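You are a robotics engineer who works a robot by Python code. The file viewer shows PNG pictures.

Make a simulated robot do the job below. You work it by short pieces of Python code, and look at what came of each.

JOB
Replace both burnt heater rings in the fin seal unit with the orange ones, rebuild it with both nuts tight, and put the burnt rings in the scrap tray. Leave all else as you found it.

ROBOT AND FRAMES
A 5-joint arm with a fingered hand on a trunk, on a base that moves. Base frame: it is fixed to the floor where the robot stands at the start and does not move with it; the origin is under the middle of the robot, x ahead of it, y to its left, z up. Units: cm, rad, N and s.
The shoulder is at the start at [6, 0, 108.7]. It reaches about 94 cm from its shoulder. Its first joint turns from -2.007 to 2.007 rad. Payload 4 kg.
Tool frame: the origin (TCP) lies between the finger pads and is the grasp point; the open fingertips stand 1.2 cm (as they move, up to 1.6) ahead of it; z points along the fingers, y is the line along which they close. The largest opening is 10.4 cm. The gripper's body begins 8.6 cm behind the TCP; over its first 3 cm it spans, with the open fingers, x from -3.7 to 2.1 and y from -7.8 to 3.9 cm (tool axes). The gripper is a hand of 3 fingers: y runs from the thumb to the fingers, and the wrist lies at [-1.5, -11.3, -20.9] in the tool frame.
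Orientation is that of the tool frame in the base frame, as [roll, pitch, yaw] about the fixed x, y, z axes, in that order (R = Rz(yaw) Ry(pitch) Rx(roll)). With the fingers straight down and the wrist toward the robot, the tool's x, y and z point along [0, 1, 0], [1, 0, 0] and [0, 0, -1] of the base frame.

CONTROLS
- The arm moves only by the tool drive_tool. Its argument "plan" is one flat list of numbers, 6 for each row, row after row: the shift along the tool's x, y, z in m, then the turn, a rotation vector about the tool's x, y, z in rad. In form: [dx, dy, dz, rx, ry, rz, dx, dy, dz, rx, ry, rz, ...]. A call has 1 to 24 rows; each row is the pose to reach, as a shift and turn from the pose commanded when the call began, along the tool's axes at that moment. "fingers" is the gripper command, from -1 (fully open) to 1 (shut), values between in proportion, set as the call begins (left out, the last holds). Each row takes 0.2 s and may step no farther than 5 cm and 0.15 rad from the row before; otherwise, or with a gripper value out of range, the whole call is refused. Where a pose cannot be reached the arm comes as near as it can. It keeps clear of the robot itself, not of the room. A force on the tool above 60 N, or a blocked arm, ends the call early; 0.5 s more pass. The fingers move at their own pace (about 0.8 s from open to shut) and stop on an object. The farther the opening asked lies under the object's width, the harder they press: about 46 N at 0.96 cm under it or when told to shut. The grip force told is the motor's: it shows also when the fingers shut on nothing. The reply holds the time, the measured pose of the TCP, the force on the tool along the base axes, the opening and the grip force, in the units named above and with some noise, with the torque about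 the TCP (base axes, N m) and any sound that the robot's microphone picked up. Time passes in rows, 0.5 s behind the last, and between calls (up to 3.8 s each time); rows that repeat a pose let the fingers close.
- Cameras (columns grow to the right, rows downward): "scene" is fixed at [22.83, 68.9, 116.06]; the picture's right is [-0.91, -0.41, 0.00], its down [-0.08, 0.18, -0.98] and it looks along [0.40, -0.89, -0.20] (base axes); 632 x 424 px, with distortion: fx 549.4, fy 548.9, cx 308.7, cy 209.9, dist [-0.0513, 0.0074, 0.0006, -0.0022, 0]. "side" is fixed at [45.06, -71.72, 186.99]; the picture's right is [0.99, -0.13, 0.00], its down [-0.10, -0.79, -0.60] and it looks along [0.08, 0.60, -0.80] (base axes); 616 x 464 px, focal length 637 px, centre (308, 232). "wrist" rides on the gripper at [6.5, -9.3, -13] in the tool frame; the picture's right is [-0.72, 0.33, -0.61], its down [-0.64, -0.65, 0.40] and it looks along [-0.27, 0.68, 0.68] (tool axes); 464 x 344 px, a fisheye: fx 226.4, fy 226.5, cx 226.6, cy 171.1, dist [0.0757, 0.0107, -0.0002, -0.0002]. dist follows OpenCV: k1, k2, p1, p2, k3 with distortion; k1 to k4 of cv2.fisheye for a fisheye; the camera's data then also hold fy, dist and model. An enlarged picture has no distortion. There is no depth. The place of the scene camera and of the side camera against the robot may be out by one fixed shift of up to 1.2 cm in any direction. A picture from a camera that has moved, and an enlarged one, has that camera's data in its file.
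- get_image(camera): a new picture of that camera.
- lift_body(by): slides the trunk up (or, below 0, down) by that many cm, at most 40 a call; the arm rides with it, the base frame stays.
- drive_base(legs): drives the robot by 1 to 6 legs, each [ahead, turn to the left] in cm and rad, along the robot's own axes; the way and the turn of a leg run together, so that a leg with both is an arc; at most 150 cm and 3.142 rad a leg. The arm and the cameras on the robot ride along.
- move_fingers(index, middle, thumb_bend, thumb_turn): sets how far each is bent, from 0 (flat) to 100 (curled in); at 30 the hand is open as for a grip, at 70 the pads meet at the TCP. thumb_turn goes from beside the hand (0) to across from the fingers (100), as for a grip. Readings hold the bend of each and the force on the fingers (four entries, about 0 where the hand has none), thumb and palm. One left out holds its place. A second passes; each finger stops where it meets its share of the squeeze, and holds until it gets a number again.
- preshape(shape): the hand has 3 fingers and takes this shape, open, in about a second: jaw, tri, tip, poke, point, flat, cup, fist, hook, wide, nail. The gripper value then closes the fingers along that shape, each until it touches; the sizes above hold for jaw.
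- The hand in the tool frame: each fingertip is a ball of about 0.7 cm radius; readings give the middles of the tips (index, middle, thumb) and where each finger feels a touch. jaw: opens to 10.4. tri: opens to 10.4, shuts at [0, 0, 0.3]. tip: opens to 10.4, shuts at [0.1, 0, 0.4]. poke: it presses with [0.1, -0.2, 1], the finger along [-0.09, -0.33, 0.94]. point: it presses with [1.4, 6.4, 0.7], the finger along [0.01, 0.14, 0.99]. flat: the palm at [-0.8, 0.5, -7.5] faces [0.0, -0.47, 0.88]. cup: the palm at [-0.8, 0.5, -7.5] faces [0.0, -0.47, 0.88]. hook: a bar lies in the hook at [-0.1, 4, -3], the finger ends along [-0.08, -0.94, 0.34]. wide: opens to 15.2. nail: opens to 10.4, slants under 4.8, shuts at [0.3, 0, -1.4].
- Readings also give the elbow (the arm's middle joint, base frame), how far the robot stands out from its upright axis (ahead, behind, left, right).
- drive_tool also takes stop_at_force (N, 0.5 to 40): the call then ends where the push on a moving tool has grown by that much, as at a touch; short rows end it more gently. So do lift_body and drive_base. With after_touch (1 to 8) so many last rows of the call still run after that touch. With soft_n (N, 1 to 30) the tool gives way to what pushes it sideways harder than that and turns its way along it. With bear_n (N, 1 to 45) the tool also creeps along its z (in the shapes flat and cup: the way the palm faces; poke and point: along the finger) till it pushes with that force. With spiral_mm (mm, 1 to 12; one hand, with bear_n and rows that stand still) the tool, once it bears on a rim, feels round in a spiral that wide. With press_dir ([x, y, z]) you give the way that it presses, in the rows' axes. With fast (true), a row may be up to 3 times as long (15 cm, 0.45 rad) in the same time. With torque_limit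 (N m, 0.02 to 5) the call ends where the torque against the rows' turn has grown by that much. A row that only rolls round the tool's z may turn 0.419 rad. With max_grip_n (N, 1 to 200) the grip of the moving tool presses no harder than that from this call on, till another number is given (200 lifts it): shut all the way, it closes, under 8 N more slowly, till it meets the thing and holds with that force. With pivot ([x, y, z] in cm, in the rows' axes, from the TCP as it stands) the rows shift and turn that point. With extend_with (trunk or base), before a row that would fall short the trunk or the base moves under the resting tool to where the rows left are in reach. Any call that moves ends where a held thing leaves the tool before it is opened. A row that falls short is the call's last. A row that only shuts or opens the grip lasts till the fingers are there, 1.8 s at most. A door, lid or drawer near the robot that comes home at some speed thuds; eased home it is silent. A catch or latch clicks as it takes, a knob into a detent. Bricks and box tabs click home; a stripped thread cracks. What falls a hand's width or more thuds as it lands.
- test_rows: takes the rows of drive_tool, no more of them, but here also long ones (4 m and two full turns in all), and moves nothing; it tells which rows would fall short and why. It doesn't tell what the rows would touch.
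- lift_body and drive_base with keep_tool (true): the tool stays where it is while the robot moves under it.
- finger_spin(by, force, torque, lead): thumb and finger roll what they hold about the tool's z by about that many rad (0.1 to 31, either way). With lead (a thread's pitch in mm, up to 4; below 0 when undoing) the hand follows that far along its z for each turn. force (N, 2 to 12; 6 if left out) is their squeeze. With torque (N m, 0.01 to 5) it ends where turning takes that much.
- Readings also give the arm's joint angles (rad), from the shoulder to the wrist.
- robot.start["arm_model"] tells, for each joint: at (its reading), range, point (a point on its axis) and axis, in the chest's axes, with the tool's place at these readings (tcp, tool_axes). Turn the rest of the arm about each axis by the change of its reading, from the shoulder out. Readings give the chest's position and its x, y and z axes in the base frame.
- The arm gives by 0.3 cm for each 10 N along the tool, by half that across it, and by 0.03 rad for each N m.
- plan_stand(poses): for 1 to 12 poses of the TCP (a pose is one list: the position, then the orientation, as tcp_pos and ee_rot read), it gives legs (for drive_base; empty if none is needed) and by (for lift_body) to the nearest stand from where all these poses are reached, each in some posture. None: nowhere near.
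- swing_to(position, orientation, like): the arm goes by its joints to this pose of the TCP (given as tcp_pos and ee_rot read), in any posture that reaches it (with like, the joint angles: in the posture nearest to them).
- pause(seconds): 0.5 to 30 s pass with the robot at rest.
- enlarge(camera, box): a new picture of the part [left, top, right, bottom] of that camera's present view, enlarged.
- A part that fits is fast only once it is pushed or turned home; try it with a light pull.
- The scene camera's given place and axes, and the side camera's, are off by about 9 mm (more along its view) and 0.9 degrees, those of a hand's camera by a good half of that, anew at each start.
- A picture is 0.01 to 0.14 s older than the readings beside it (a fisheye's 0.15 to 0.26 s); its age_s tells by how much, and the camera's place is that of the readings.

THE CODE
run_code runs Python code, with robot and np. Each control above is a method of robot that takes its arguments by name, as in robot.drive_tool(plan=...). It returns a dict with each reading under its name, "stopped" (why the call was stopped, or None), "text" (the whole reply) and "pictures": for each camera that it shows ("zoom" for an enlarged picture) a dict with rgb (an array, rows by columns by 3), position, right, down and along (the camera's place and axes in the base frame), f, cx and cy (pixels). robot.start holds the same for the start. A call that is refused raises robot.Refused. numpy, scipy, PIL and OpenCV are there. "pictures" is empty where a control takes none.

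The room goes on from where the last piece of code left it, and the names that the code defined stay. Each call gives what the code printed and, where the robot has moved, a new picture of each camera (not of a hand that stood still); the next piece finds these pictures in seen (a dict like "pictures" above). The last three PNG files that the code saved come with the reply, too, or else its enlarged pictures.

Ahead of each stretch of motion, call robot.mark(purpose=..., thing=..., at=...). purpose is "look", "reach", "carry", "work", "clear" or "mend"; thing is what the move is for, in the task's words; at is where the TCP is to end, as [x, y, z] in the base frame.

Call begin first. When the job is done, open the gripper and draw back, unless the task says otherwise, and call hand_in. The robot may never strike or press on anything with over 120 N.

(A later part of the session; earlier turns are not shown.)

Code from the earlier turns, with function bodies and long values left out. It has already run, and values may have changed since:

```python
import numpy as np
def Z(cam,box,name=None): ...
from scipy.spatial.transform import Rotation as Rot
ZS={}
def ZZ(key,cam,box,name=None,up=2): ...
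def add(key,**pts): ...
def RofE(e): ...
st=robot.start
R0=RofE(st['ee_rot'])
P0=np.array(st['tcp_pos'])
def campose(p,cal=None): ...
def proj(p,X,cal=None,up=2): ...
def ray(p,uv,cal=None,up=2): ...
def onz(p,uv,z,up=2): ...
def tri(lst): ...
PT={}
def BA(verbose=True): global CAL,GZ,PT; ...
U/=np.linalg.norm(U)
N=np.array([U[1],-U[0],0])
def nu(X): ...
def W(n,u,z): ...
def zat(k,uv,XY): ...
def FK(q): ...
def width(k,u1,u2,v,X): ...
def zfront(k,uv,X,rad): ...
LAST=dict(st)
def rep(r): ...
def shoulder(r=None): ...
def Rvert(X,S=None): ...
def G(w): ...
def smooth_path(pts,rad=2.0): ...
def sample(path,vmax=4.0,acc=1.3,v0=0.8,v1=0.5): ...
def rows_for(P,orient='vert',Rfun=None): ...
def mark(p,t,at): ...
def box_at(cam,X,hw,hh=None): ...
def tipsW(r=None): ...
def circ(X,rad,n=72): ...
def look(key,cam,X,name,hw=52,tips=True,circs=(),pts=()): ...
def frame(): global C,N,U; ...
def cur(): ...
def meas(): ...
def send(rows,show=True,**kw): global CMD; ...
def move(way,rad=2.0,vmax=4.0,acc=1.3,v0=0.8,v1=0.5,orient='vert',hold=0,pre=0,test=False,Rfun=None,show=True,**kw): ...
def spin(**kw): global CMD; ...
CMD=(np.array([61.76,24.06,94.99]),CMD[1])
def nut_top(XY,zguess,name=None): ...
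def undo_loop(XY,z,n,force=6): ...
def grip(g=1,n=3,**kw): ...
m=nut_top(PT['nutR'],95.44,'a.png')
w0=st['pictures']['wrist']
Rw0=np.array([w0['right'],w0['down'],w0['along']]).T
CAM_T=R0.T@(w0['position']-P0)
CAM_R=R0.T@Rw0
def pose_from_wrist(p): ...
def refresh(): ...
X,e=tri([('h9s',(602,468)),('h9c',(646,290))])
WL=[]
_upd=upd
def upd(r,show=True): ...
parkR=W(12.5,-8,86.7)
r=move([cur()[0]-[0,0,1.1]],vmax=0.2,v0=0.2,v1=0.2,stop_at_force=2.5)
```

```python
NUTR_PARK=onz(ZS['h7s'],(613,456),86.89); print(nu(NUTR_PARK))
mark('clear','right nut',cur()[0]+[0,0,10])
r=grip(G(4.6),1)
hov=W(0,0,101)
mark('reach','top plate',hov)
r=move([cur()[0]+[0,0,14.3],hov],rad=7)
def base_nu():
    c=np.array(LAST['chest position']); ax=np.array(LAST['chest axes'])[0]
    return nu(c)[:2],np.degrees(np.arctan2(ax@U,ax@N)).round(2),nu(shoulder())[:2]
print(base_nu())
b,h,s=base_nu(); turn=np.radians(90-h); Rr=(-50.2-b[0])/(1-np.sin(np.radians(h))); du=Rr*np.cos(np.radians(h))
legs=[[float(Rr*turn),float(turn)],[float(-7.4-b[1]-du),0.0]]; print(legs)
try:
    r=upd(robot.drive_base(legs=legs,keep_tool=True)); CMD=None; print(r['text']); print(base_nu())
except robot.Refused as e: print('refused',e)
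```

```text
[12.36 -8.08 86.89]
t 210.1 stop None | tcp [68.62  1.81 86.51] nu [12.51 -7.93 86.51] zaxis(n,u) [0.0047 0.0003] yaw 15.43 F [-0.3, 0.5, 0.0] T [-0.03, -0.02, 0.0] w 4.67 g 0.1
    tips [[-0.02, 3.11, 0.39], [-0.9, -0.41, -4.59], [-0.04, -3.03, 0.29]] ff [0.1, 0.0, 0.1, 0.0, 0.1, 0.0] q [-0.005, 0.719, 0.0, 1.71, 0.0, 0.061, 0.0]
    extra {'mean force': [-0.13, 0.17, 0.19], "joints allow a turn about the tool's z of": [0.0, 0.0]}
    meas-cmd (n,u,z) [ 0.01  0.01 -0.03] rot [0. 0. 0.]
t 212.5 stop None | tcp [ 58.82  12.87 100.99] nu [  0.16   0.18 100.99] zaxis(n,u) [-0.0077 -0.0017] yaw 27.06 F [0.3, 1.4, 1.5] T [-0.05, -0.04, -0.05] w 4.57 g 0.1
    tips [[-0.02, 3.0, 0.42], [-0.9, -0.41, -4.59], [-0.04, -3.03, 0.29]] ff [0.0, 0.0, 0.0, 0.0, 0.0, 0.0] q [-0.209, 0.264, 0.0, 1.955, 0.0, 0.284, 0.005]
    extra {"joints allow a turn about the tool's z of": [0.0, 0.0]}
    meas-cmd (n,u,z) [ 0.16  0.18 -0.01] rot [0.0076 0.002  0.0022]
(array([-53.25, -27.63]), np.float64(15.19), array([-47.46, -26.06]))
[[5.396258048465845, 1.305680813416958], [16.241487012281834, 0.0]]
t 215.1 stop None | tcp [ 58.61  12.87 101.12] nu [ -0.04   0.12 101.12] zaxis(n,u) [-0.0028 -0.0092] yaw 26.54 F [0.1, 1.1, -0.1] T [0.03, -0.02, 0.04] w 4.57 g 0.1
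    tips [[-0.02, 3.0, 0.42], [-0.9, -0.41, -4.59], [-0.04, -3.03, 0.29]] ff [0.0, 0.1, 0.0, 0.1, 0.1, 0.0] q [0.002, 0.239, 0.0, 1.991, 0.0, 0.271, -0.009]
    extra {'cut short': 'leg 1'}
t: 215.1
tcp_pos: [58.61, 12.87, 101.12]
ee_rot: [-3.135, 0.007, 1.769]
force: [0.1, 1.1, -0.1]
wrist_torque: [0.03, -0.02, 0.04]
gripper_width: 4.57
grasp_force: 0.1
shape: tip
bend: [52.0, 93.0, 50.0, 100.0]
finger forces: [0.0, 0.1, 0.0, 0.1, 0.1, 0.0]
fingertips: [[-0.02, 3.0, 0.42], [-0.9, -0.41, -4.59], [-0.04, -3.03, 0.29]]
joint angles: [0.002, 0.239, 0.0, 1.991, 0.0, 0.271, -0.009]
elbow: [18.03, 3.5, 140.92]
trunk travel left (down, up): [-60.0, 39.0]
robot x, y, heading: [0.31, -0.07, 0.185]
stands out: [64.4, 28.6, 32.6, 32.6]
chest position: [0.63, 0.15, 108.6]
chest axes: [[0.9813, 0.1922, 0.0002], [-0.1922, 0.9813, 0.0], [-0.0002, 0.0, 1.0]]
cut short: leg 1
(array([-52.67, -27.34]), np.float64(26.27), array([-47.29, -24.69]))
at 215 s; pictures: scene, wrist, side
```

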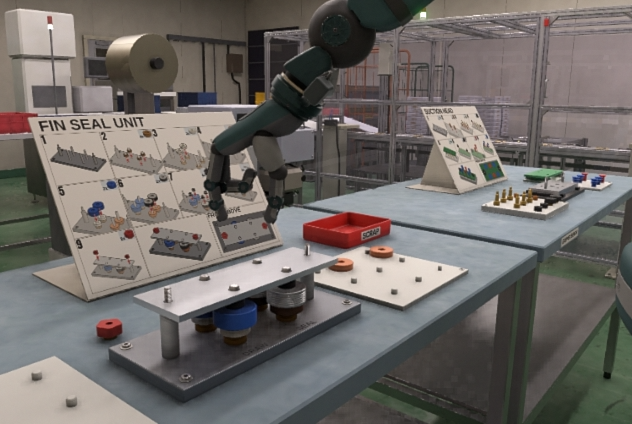

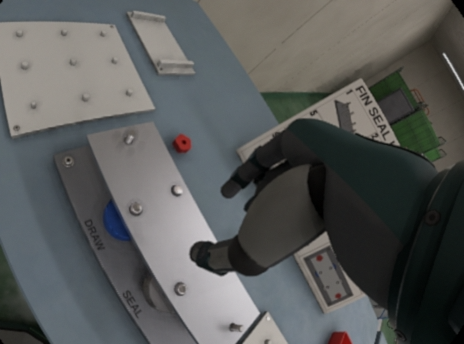

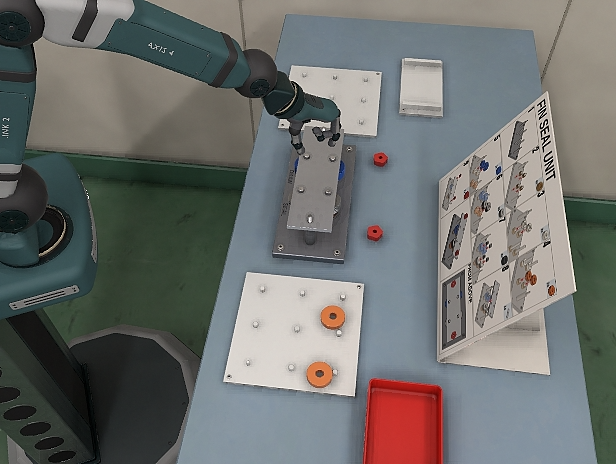

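```python
S=shoulder(); ax=np.array(LAST['chest axes']); p0,_=cur()
a0=np.arctan2(*(p0-S)[1::-1]); r0=np.linalg.norm((p0-S)[:2])
end=S+1.5*ax[0]-50.2*ax[1]; a1=np.arctan2(*(end-S)[1::-1]); r1=np.linalg.norm((end-S)[:2])
way=[np.r_[S[:2]+(r0+(r1-r0)*t)*np.array([np.cos(a0+(a1-a0)*t),np.sin(a0+(a1-a0)*t)]),101] for t in np.linspace(0,1,25)[1:]]
move(way,rad=1,vmax=4.7,acc=1.6,test=True)
mark('reach','top plate',hov)
r=move(way,rad=1,vmax=4.7,acc=1.6)
b,h,s=base_nu(); turn=np.radians(90-h); Rr=(-50.2-b[0])/(1-np.sin(np.radians(h))); du=Rr*np.cos(np.radians(h))
legs=[[float(Rr*turn),float(turn)],[float(-7.4-b[1]-du),0.0]]; print(legs)
r=upd(robot.drive_base(legs=legs)); CMD=None; print(r['text']); print(base_nu())
```

```text
20 every row is in reach
fingertips at the last pose, as now bent (base frame): [[18.3, -50.7, 100.4], [16.7, -47.6, 105.5], [17.1, -44.7, 100.5]]
t 219.5 stop None | tcp [ 17.83 -47.62 100.79] nu [-23.55 -68.94 100.79] zaxis(n,u) [-0.0016  0.0055] yaw -63.75 F [-0.4, -0.2, 0.7] T [0.0, 0.0, -0.01] w 4.57 g 0.1
    tips [[-0.02, 3.0, 0.42], [-0.9, -0.41, -4.59], [-0.04, -3.03, 0.29]] ff [0.0, 0.0, 0.0, 0.1, 0.0, 0.0] q [1.569, 0.166, 0.0, 2.1, 0.0, 0.236, 0.002]
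    extra {"joints allow a turn about the tool's z of": [0.0, 0.0]}
    meas-cmd (n,u,z) [ 0.17  0.1  -0.21] rot [0.0056 0.001  0.0004]
[[4.887808580624042, 1.1126473981463851], [16.01007951027938, 0.0]]
t 223.9 stop None | tcp [ 58.65  12.   100.8 ] nu [  0.22  -0.71 100.8 ] zaxis(n,u) [-0.0056 -0.001 ] yaw -0.39 F [-0.2, 0.3, 0.1] T [0.0, -0.03, -0.02] w 4.57 g 0.1
    tips [[-0.02, 3.0, 0.42], [-0.9, -0.41, -4.59], [-0.04, -3.03, 0.29]] ff [0.1, 0.0, 0.0, 0.0, 0.0, 0.1] q [1.571, 0.164, 0.0, 2.101, 0.0, 0.234, -0.002]
t: 223.9
tcp_pos: [58.65, 12.0, 100.8]
ee_rot: [-3.136, 0.001, 1.299]
force: [-0.2, 0.3, 0.1]
wrist_torque: [0.0, -0.03, -0.02]
gripper_width: 4.57
grasp_force: 0.1
shape: tip
bend: [52.0, 93.0, 50.0, 100.0]
finger forces: [0.1, 0.0, 0.0, 0.0, 0.0, 0.1]
fingertips: [[-0.02, 3.0, 0.42], [-0.9, -0.41, -4.59], [-0.04, -3.03, 0.29]]
joint angles: [1.571, 0.164, 0.0, 2.101, 0.0, 0.234, -0.002]
elbow: [18.67, 21.69, 141.51]
trunk travel left (down, up): [-60.0, 39.0]
robot x, y, heading: [8.42, 18.2, 1.3]
stands out: [28.6, 28.6, 32.6, 55.3]
chest position: [8.32, 18.22, 108.71]
chest axes: [[0.2683, 0.9633, -0.0006], [-0.9633, 0.2683, 0.0], [0.0002, 0.0006, 1.0]]
(array([-49.98,  -7.89]), np.float64(89.62), array([-49.94,  -1.89]))
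at 224 s; pictures: scene, wrist, side
```

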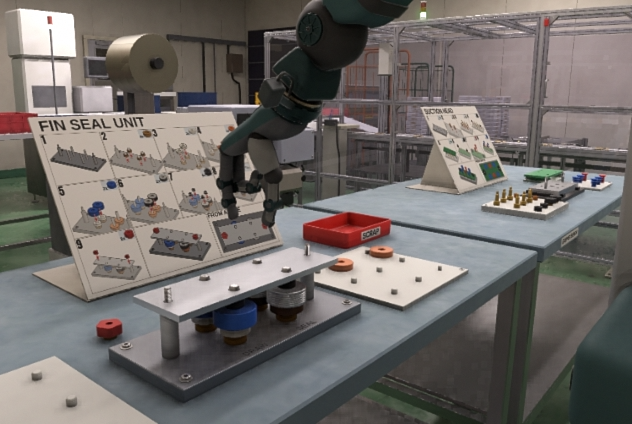

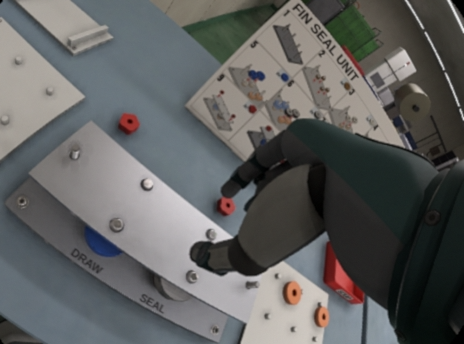

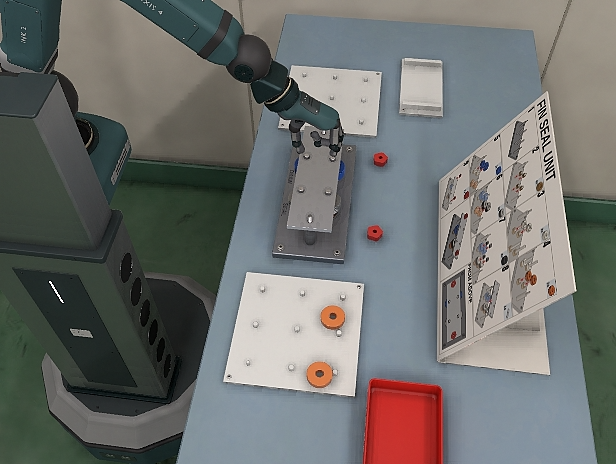

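```python
mark('reach','top plate',W(0,0,93.0))
r=upd(robot.preshape(shape='jaw'))
r=move([W(0,0.0,97),W(0,0,93.1)],vmax=2.0,v1=0.3,fingers=G(9.8))
look('p1s','side',cur()[0],'a.png',hw=60); look('p1c','scene',cur()[0],'b.png',hw=65);
```

```text
t 224.8 stop None | tcp [ 58.52  11.89 100.82] nu [  0.13  -0.85 100.82] zaxis(n,u) [-0.0056  0.001 ] yaw -0.39 F [0.2, 1.1, 0.6] T [0.03, 0.02, 0.03] w 9.32 g 0.0
    tips [[0.57, 5.95, 0.27], [-1.05, 5.2, 0.53], [0.01, -5.92, 0.3]] ff [0.0, 0.1, 0.0, 0.1, 0.0, 0.1] q [1.571, 0.164, 0.0, 2.101, 0.0, 0.234, -0.002]
t 226.3 stop None | tcp [58.63 12.63 92.85] nu [ 0.04 -0.1  92.85] zaxis(n,u) [-0.0056  0.002 ] yaw 0.25 F [0.0, -0.6, -0.1] T [0.02, 0.02, 0.01] w 9.45 g 0.1
    tips [[0.54, 5.58, 0.44], [-1.12, 5.66, 0.43], [-0.03, -5.68, 0.27]] ff [0.0, 0.0, 0.1, 0.0, 0.0, 0.0] q [1.557, 0.319, 0.0, 2.169, 0.0, 0.012, 0.003]
    extra {"joints allow a turn about the tool's z of": [0.0, 0.0]}
    meas-cmd (n,u,z) [ 0.04 -0.1  -0.25] rot [0.0056 0.002  0.0018]
p1s tip [906. 494.] p1s tip [903. 558.] p1s tip [330. 460.] 
p1c tip [318. 391.] p1c tip [406. 361.] p1c tip [957. 554.]
at 226 s; pictures: scene, wrist, side, a.png, b.png
```

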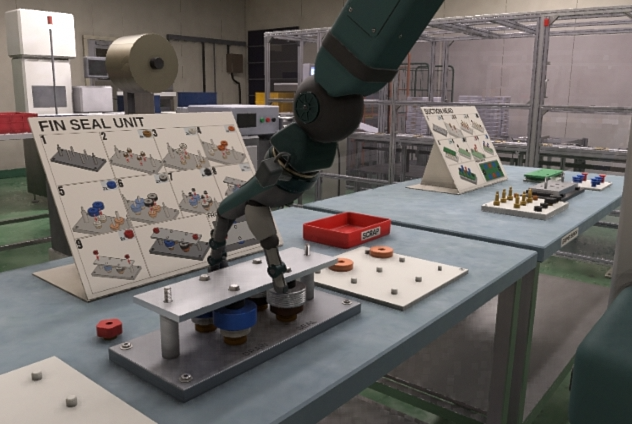

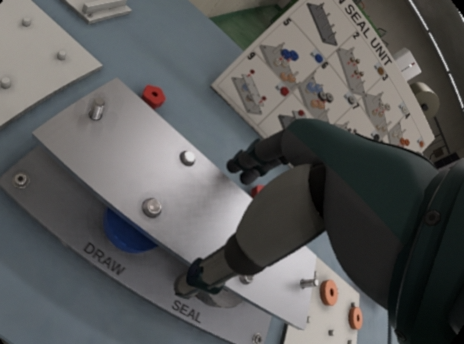

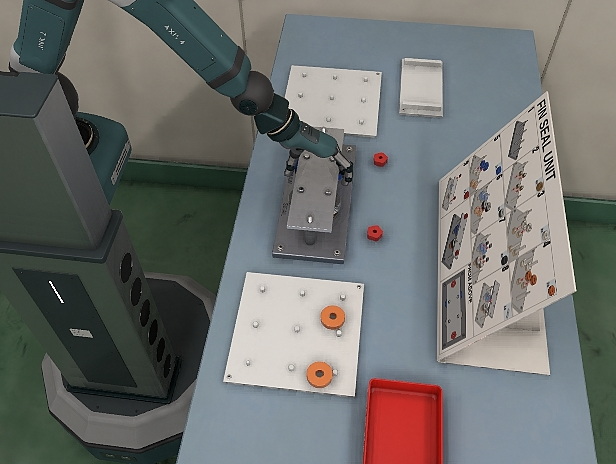

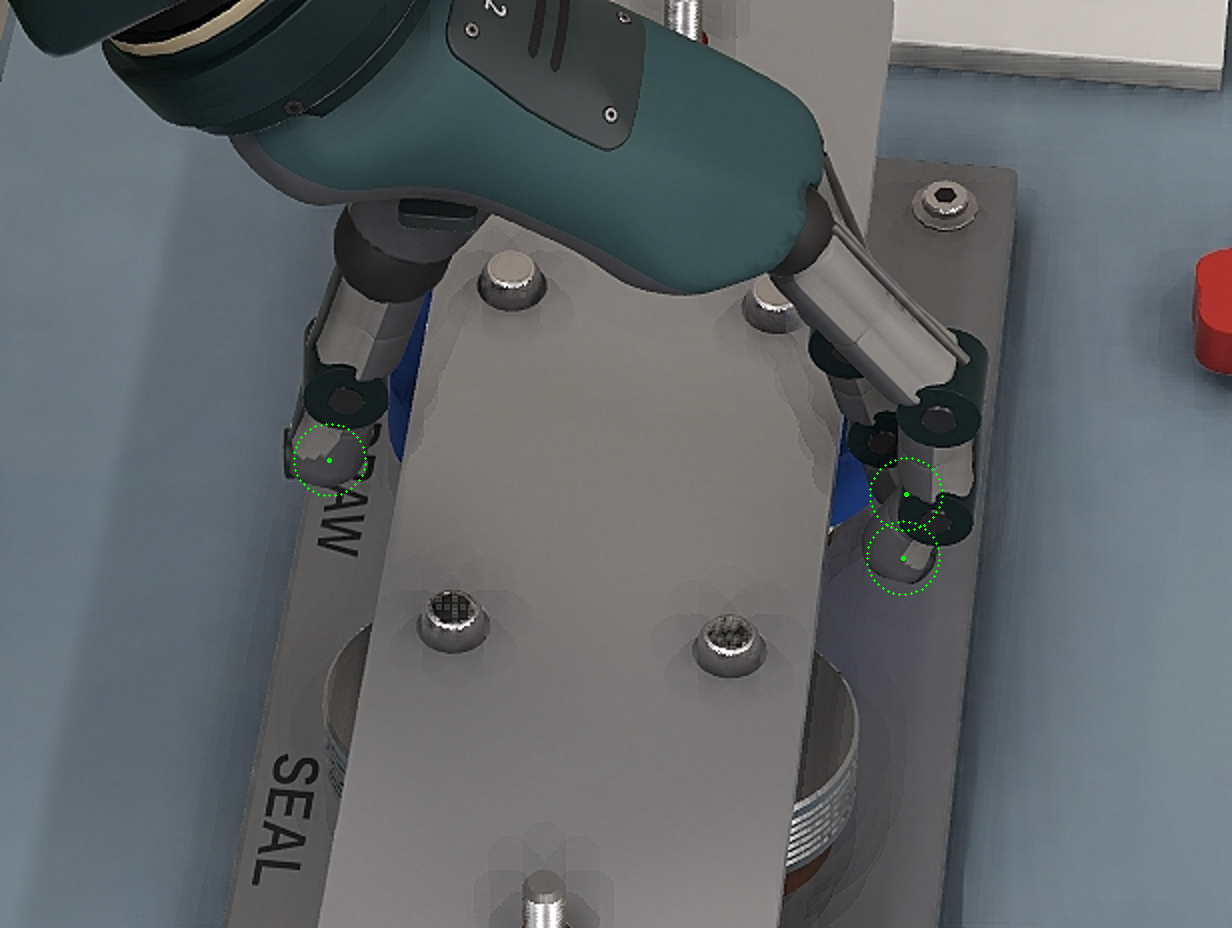

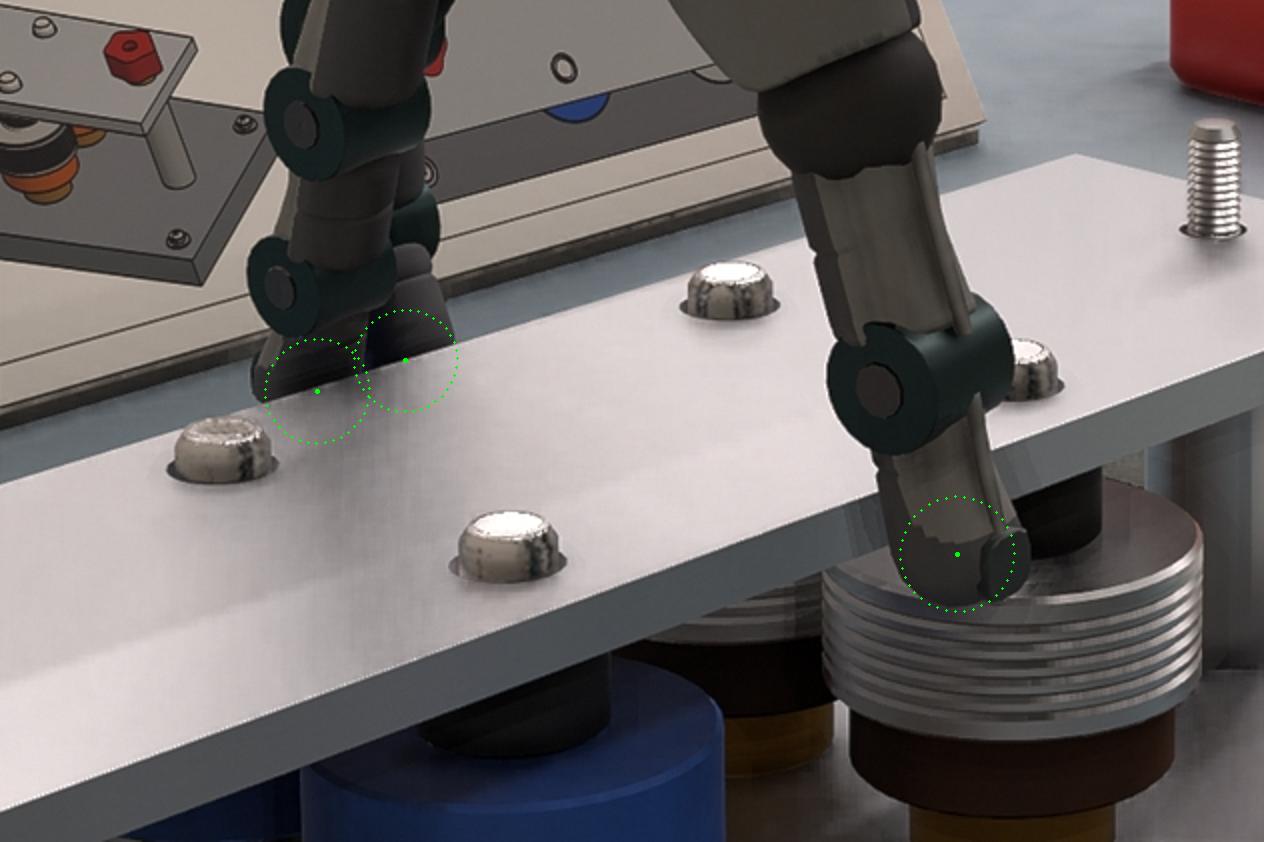

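```python
mark('reach','top plate',W(0,0,93.0))
r=grip(1,2,max_grip_n=25)
look('p2s','side',cur()[0],'a.png',hw=60); look('p2c','scene',cur()[0],'b.png',hw=65);
```

```text
t 227.6 stop None | tcp [58.51 12.65 93.02] nu [-0.08 -0.11 93.02] zaxis(n,u) [-0.0046  0.002 ] yaw 0.24 F [0.0, 1.2, 0.2] T [-0.02, 0.01, 0.01] w 7.73 g 24.9
    tips [[0.6, 4.72, 0.45], [-1.08, 4.79, 0.45], [-0.04, -4.65, 0.33]] ff [15.6, 8.5, 0.0, 0.1, 24.6, 0.0] q [1.557, 0.318, 0.0, 2.169, 0.0, 0.012, 0.003]
    extra {'mean force': [0.09, 0.08, 0.14], 'touch': [[0.66, 4.28, 0.37], [-1.11, 4.29, 0.41], [0.09, -4.08, 0.29]], "joints allow a turn about the tool's z of": [0.0, 0.0]}
    meas-cmd (n,u,z) [-0.08 -0.11 -0.08] rot [0.0046 0.002  0.0018]
p2s tip [857. 483.] p2s tip [853. 547.] p2s tip [376. 461.] 
p2c tip [363. 395.] p2c tip [453. 365.] p2c tip [905. 529.]
at 228 s; pictures: scene, wrist, side, a.png, b.png
```

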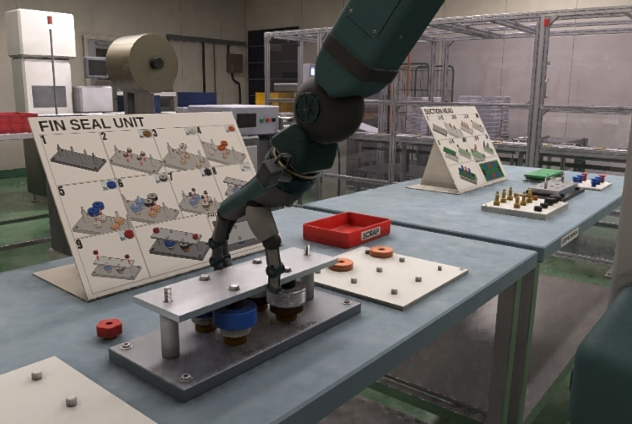

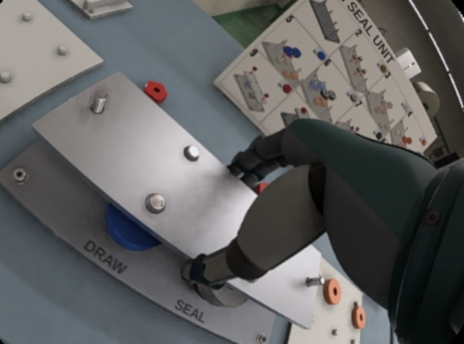

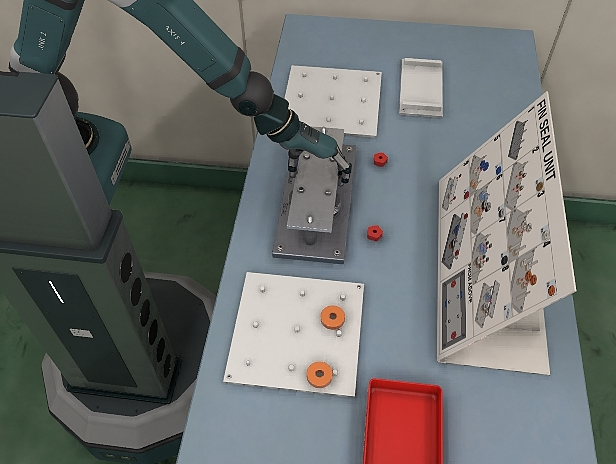

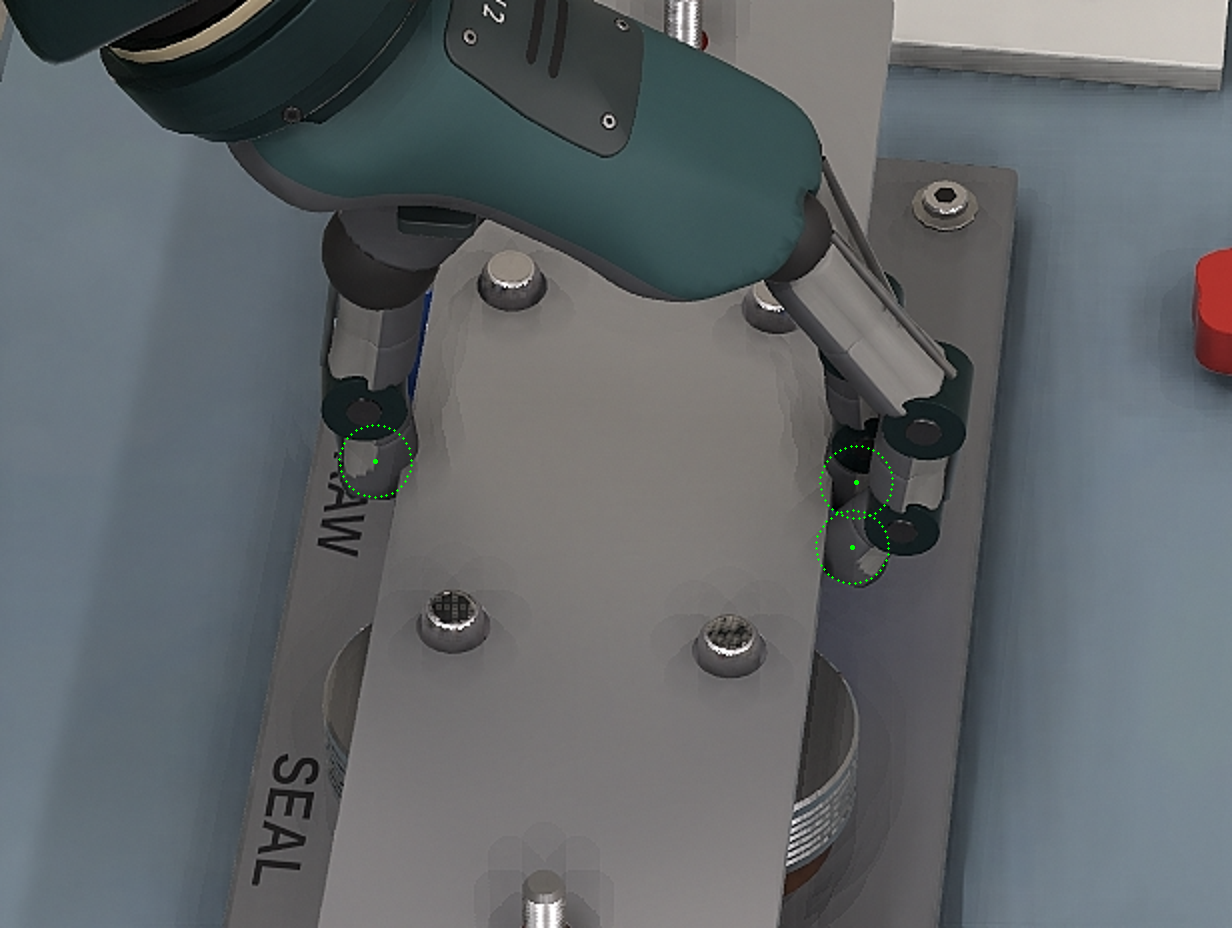

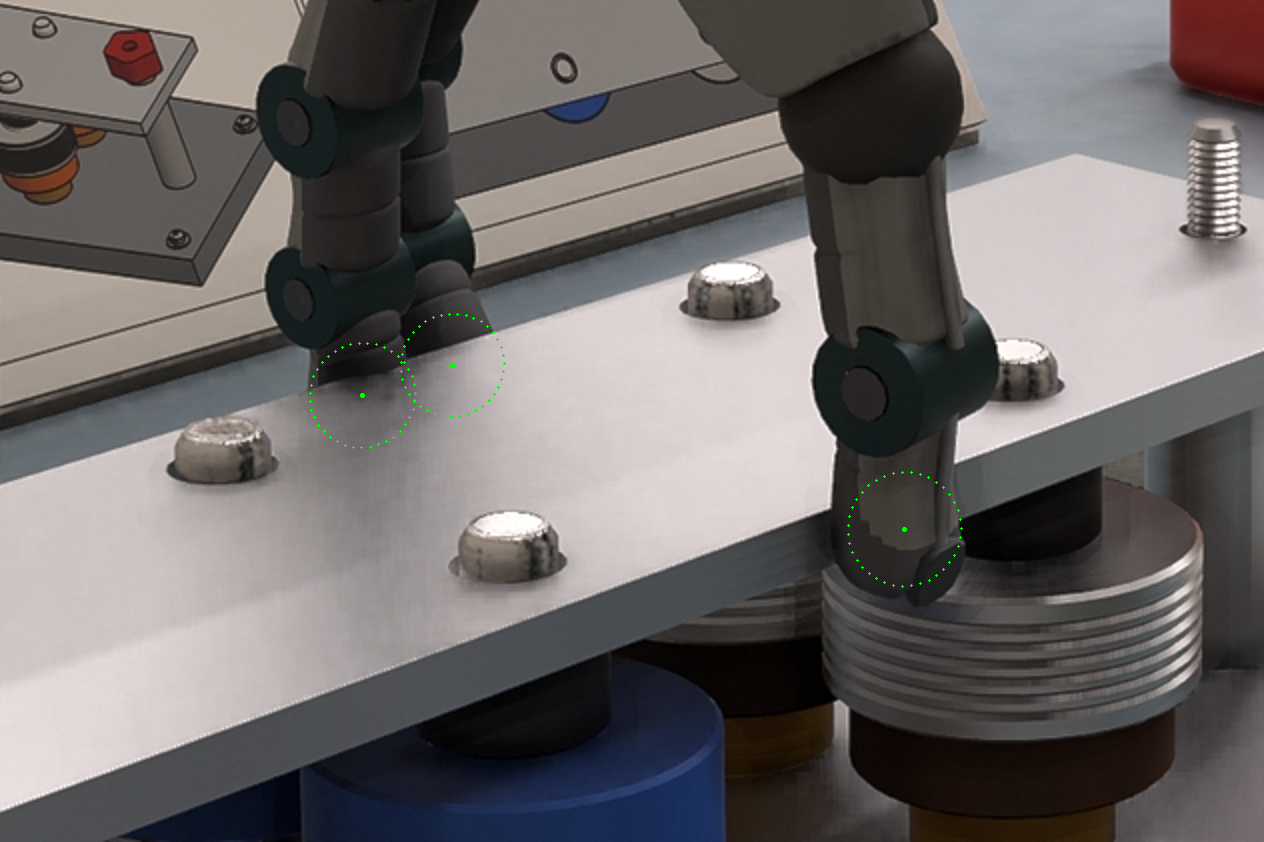

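```python
PLATE_GRIP_W=robot.get_image(camera='wrist')['pictures']['wrist']
mark('carry','top plate',W(0,0,97.5))
r=move([cur()[0]+[0,0,4.4]],vmax=0.5,v0=0.25,v1=0.4,orient='keep',stop_at_force=15)
look('p3s','side',cur()[0],'a.png',hw=90); look('p3c','scene',cur()[0]-[0,0,2],'b.png',hw=115);
```

```text
t 230.1 stop None | tcp [58.78 12.88 97.37] nu [ 0.12  0.18 97.37] zaxis(n,u) [0.0016 0.001 ] yaw 0.42 F [1.3, 0.0, -5.0] T [-0.03, 0.0, 0.03] w 7.7 g 25.2
    tips [[0.54, 4.71, 0.5], [-1.21, 4.72, 0.39], [-0.04, -4.65, 0.33]] ff [16.0, 8.8, 0.0, 0.1, 24.9, 0.0] q [1.553, 0.222, 0.0, 2.142, 0.0, 0.133, 0.002]
    extra {'touch': [[0.45, 4.23, 0.35], [-1.15, 4.36, 0.41], [0.03, -4.1, 0.26]], "joints allow a turn about the tool's z of": [0.0, 0.0]}
    meas-cmd (n,u,z) [ 0.12  0.18 -0.13] rot [-0.0016  0.001  -0.0012]
p3s tip [790. 474.] p3s tip [785. 516.] p3s tip [460. 459.] 
p3c tip [469. 332.] p3c tip [524. 313.] p3c tip [776. 394.]
at 230 s; pictures: scene, wrist, side, a.png, b.png
```

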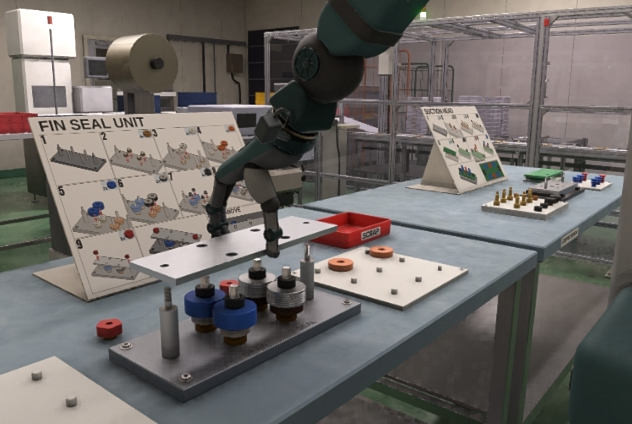

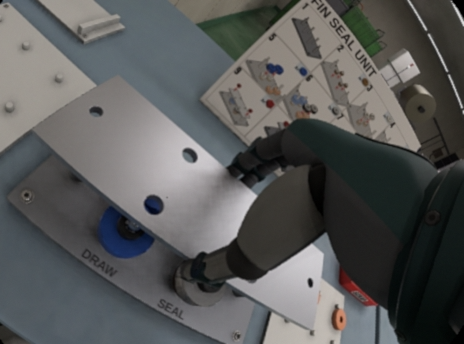

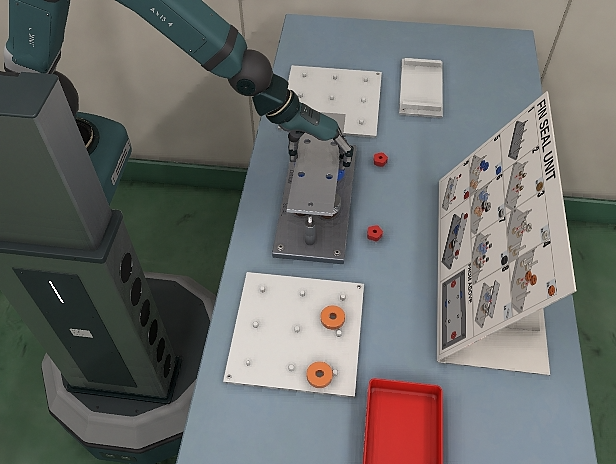

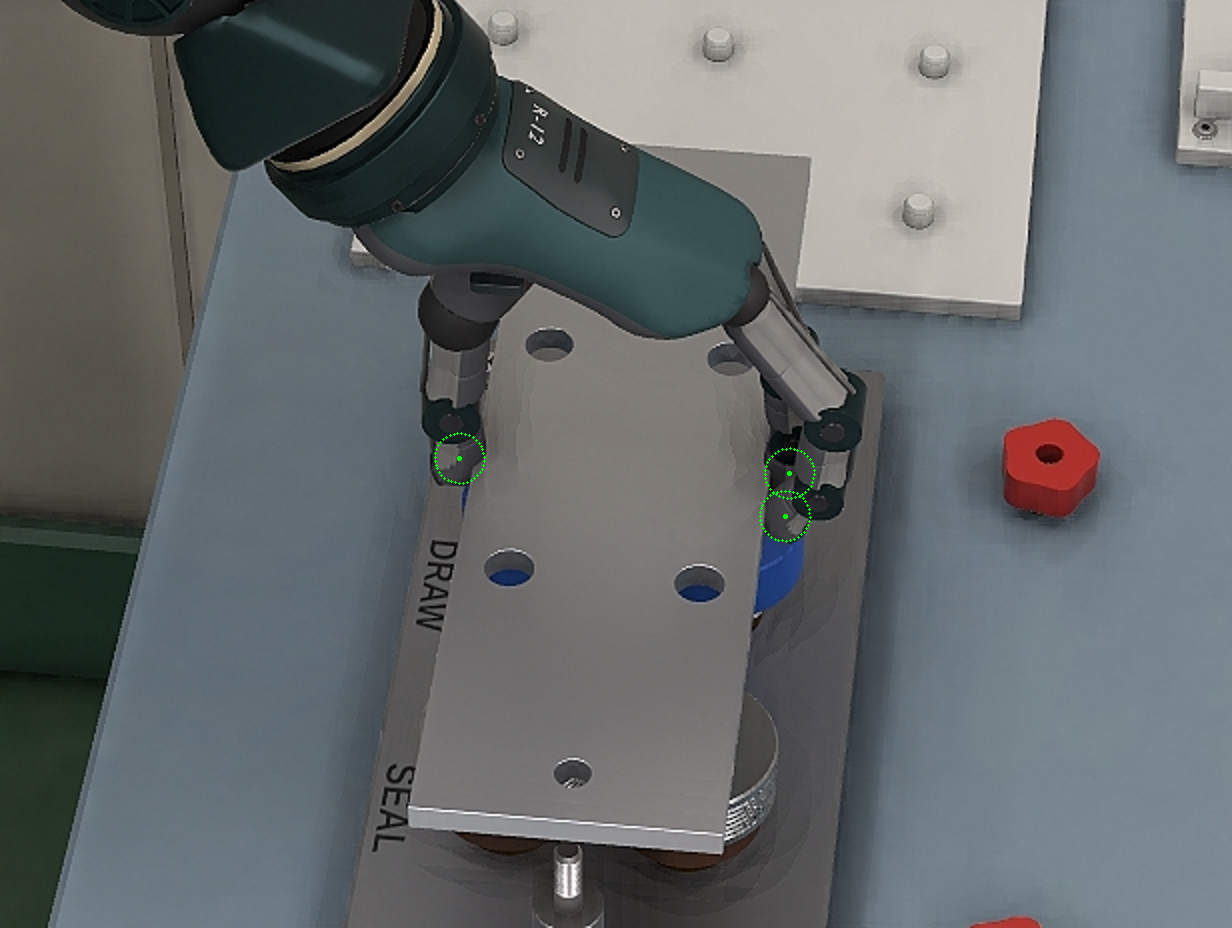

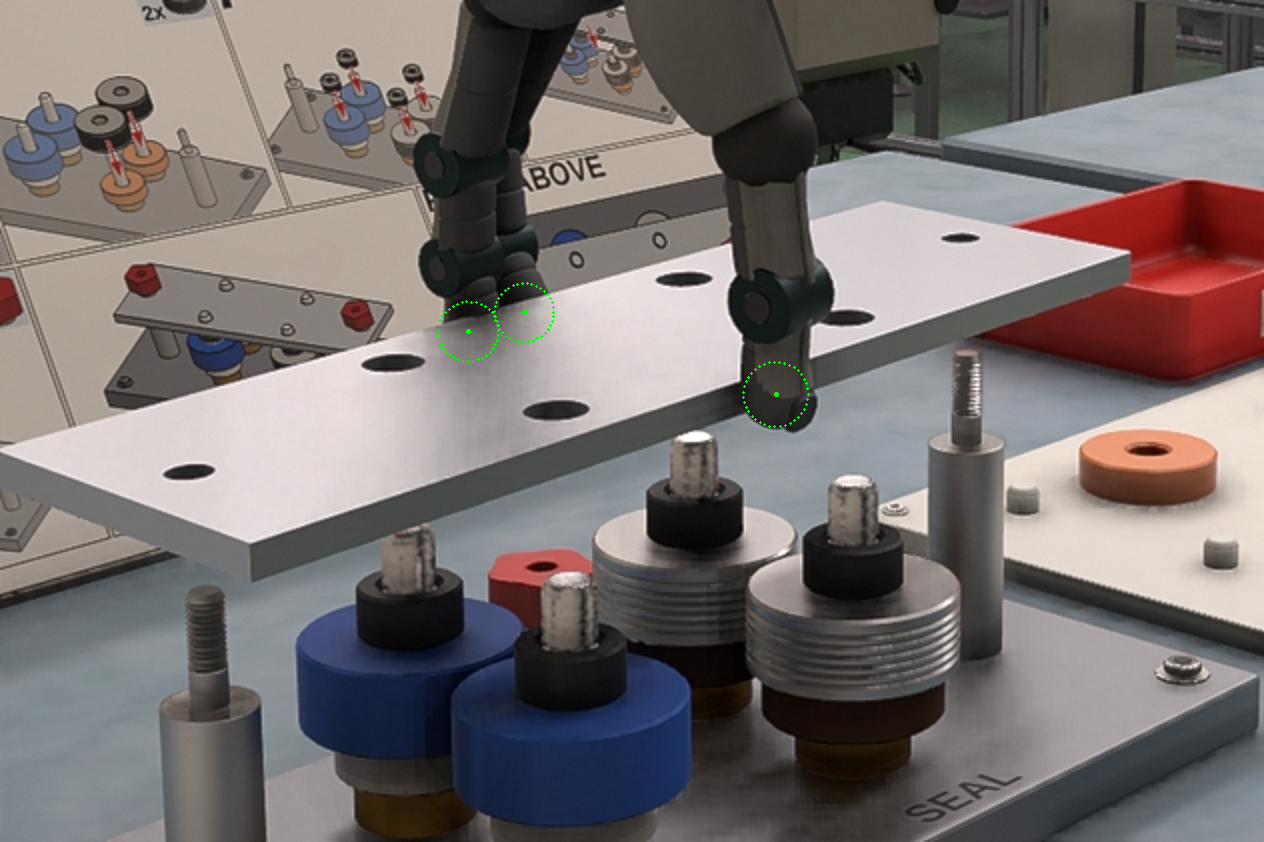

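```python
for nm,a,b in [('hR',(573,773),(960,238)),('SF',(699,583),(684,279)),('DN',(549,344),(556,410)),('pRN',(409,807),(1130,252)),('pRF',(724,835),(883,202)),('pLF',(811,157),(0,452))]:
    X,e=tri([('p3s',a),('p3c',b)]); print(nm,nu(X),e)
def drive(legs,**kw):
    global CMD
    old=(np.array(LAST['chest position']),np.array(LAST['chest axes']).T); c=CMD
    r=upd(robot.drive_base(legs=[[float(a),float(b)] for a,b in legs],**kw))
    new=(np.array(LAST['chest position']),np.array(LAST['chest axes']).T)
    if c is not None:
        a=np.arctan2(new[1][1,0],new[1][0,0])-np.arctan2(old[1][1,0],old[1][0,0]); Rz=Rot.from_rotvec([0,0,a]).as_matrix()
        d=Rz@(c[0]-old[0]); CMD=(np.r_[new[0][:2]+d[:2],c[0][2]],Rz@c[1])
        e=meas()[0]-CMD[0]; print('    meas-cmd',np.round([e@N,e@U,e[2]],2))
    print(base_nu()); return r
mark('carry','top plate',W(0,38,97.5))
r=drive([[38.2,0]])
```

```text
hR [  0.12 -11.6   97.73] [array([ 0.3, -0.2]), array([0.3, 0.1])]
SF [ 2.75 -4.3  97.56] [array([ 0.3, -0.2]), array([0.3, 0.2])]
DN [-2.54  4.68 97.3 ] [array([ 0.1, -0.1]), array([0.2, 0.1])]
pRN [ -4.05 -13.28  97.74] [array([ 0.1, -0. ]), array([0.1, 0. ])]
pRF [  4.3  -13.3   97.77] [array([-0.6,  0.4]), array([-0.7, -0.3])]
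pLF [ 4.27 13.6  97.08] [array([-1.2,  1.6]), array([-2.5, -1.6])]
t 232.5 stop None | tcp [69.09 50.19 97.38] nu [ 0.29 38.89 97.38] zaxis(n,u) [0.0006 0.002 ] yaw 0.70 F [0.2, -0.6, -4.3] T [-0.01, -0.02, -0.02] w 7.71 g 25.2
    tips [[0.56, 4.68, 0.38], [-1.09, 4.63, 0.42], [-0.16, -4.62, 0.35]] ff [15.7, 9.1, 0.0, 0.1, 25.1, 0.1] q [1.553, 0.223, 0.0, 2.14, 0.0, 0.133, 0.002]
    extra {'touch': [[0.69, 4.3, 0.42], [-1.06, 4.31, 0.4], [-0.1, -4.21, 0.32]]}
    meas-cmd [ 0.38  0.25 -0.12]
(array([-49.9,  30.5]), np.float64(90.0), array([-49.9,  36.5]))
at 233 s; pictures: scene, wrist, side
```

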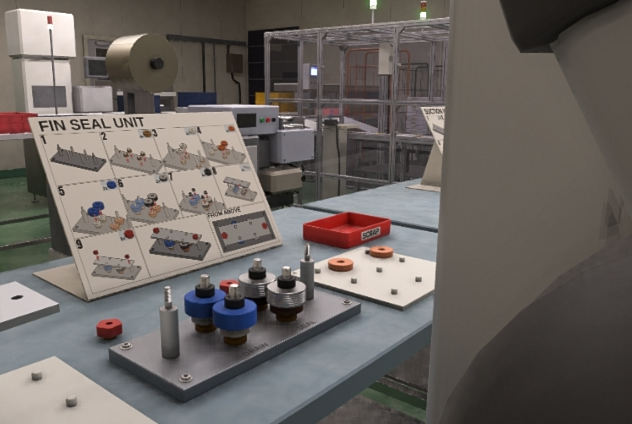

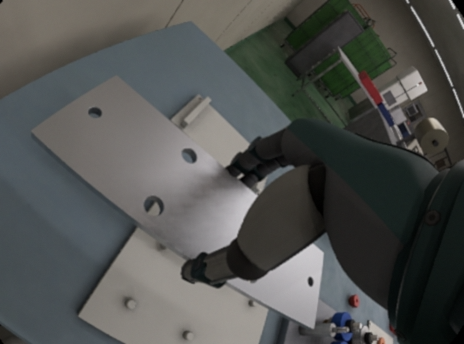

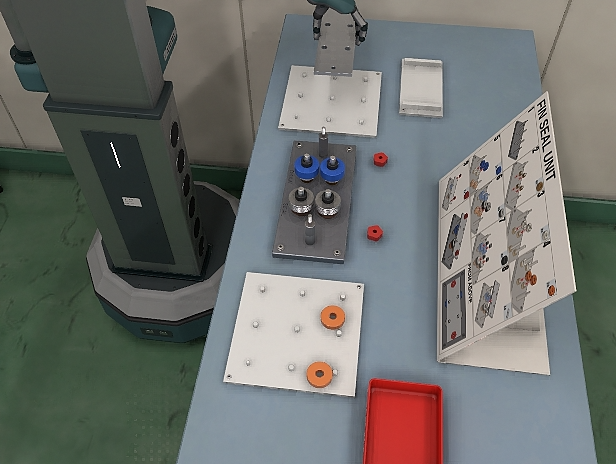

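```python
CMD=(meas()[0]+np.array([0,0,0.1])-0.1*N-0.15*U,CMD[1])
CMD=(CMD[0],Rvert(CMD[0]))
mark('carry','top plate',W(21,38,87.8))
r=move([W(21,38,95),W(21,38,89.0)],rad=5,vmax=3.0,acc=0.8)
look('p4s','side',W(21,38,88),'a.png',hw=70)
r=move([W(21,38,87.2)],vmax=0.25,v0=0.25,v1=0.2,stop_at_force=5)
look('p5s','side',W(21,38,88),'b.png',hw=70);
```

```text
t 235.3 stop None | tcp [88.92 43.99 88.89] nu [21.05 38.1  88.89] zaxis(n,u) [-0.0016  0.002 ] yaw 0.07 F [0.3, 0.5, -4.7] T [-0.04, 0.0, -0.02] w 7.69 g 25.0
    tips [[0.56, 4.68, 0.38], [-1.09, 4.63, 0.42], [-0.16, -4.68, 0.32]] ff [16.1, 8.7, 0.0, 0.0, 24.8, 0.0] q [1.569, 0.878, 0.0, 1.314, 0.0, 0.304, 0.0]
    extra {'touch': [[0.56, 4.31, 0.42], [-1.12, 4.35, 0.43], [0.02, -4.11, 0.26]], "joints allow a turn about the tool's z of": [0.0, 0.0]}
    meas-cmd (n,u,z) [ 0.05  0.1  -0.11] rot [ 0.0016  0.002  -0.0013]
p4s tip [795. 447.] p4s tip [794. 488.] p4s tip [446. 437.] 
t 237.2 stop stopped in row 7: the force on the tool changed by as much as was asked; the commanded pose now lies on the row's line, as far along as the tool got | tcp [88.95 44.11 87.87] nu [21.05 38.22 87.87] zaxis(n,u) [-0.0036  0.002 ] yaw 0.07 F [0.2, -0.8, -2.1] T [0.03, 0.08, 0.0] w 7.69 g 25.7
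    tips [[0.56, 4.68, 0.38], [-1.09, 4.63, 0.42], [-0.16, -4.68, 0.32]] ff [16.3, 8.9, 0.0, 0.0, 25.3, 0.0] q [1.569, 0.895, 0.0, 1.312, 0.0, 0.291, 0.0]
    extra {'touch': [[0.56, 4.31, 0.34], [-1.05, 4.31, 0.37], [0.01, -4.1, 0.29]], "joints allow a turn about the tool's z of": [0.0, 0.0], 'stopped in row 7': "the force on the tool changed by as much as was asked; the commanded pose now lies on the row's line, as far along as the tool got"}
p5s tip [789. 475.] p5s tip [787. 515.] p5s tip [442. 464.]
at 237 s; pictures: scene, wrist, side, a.png, b.png
```

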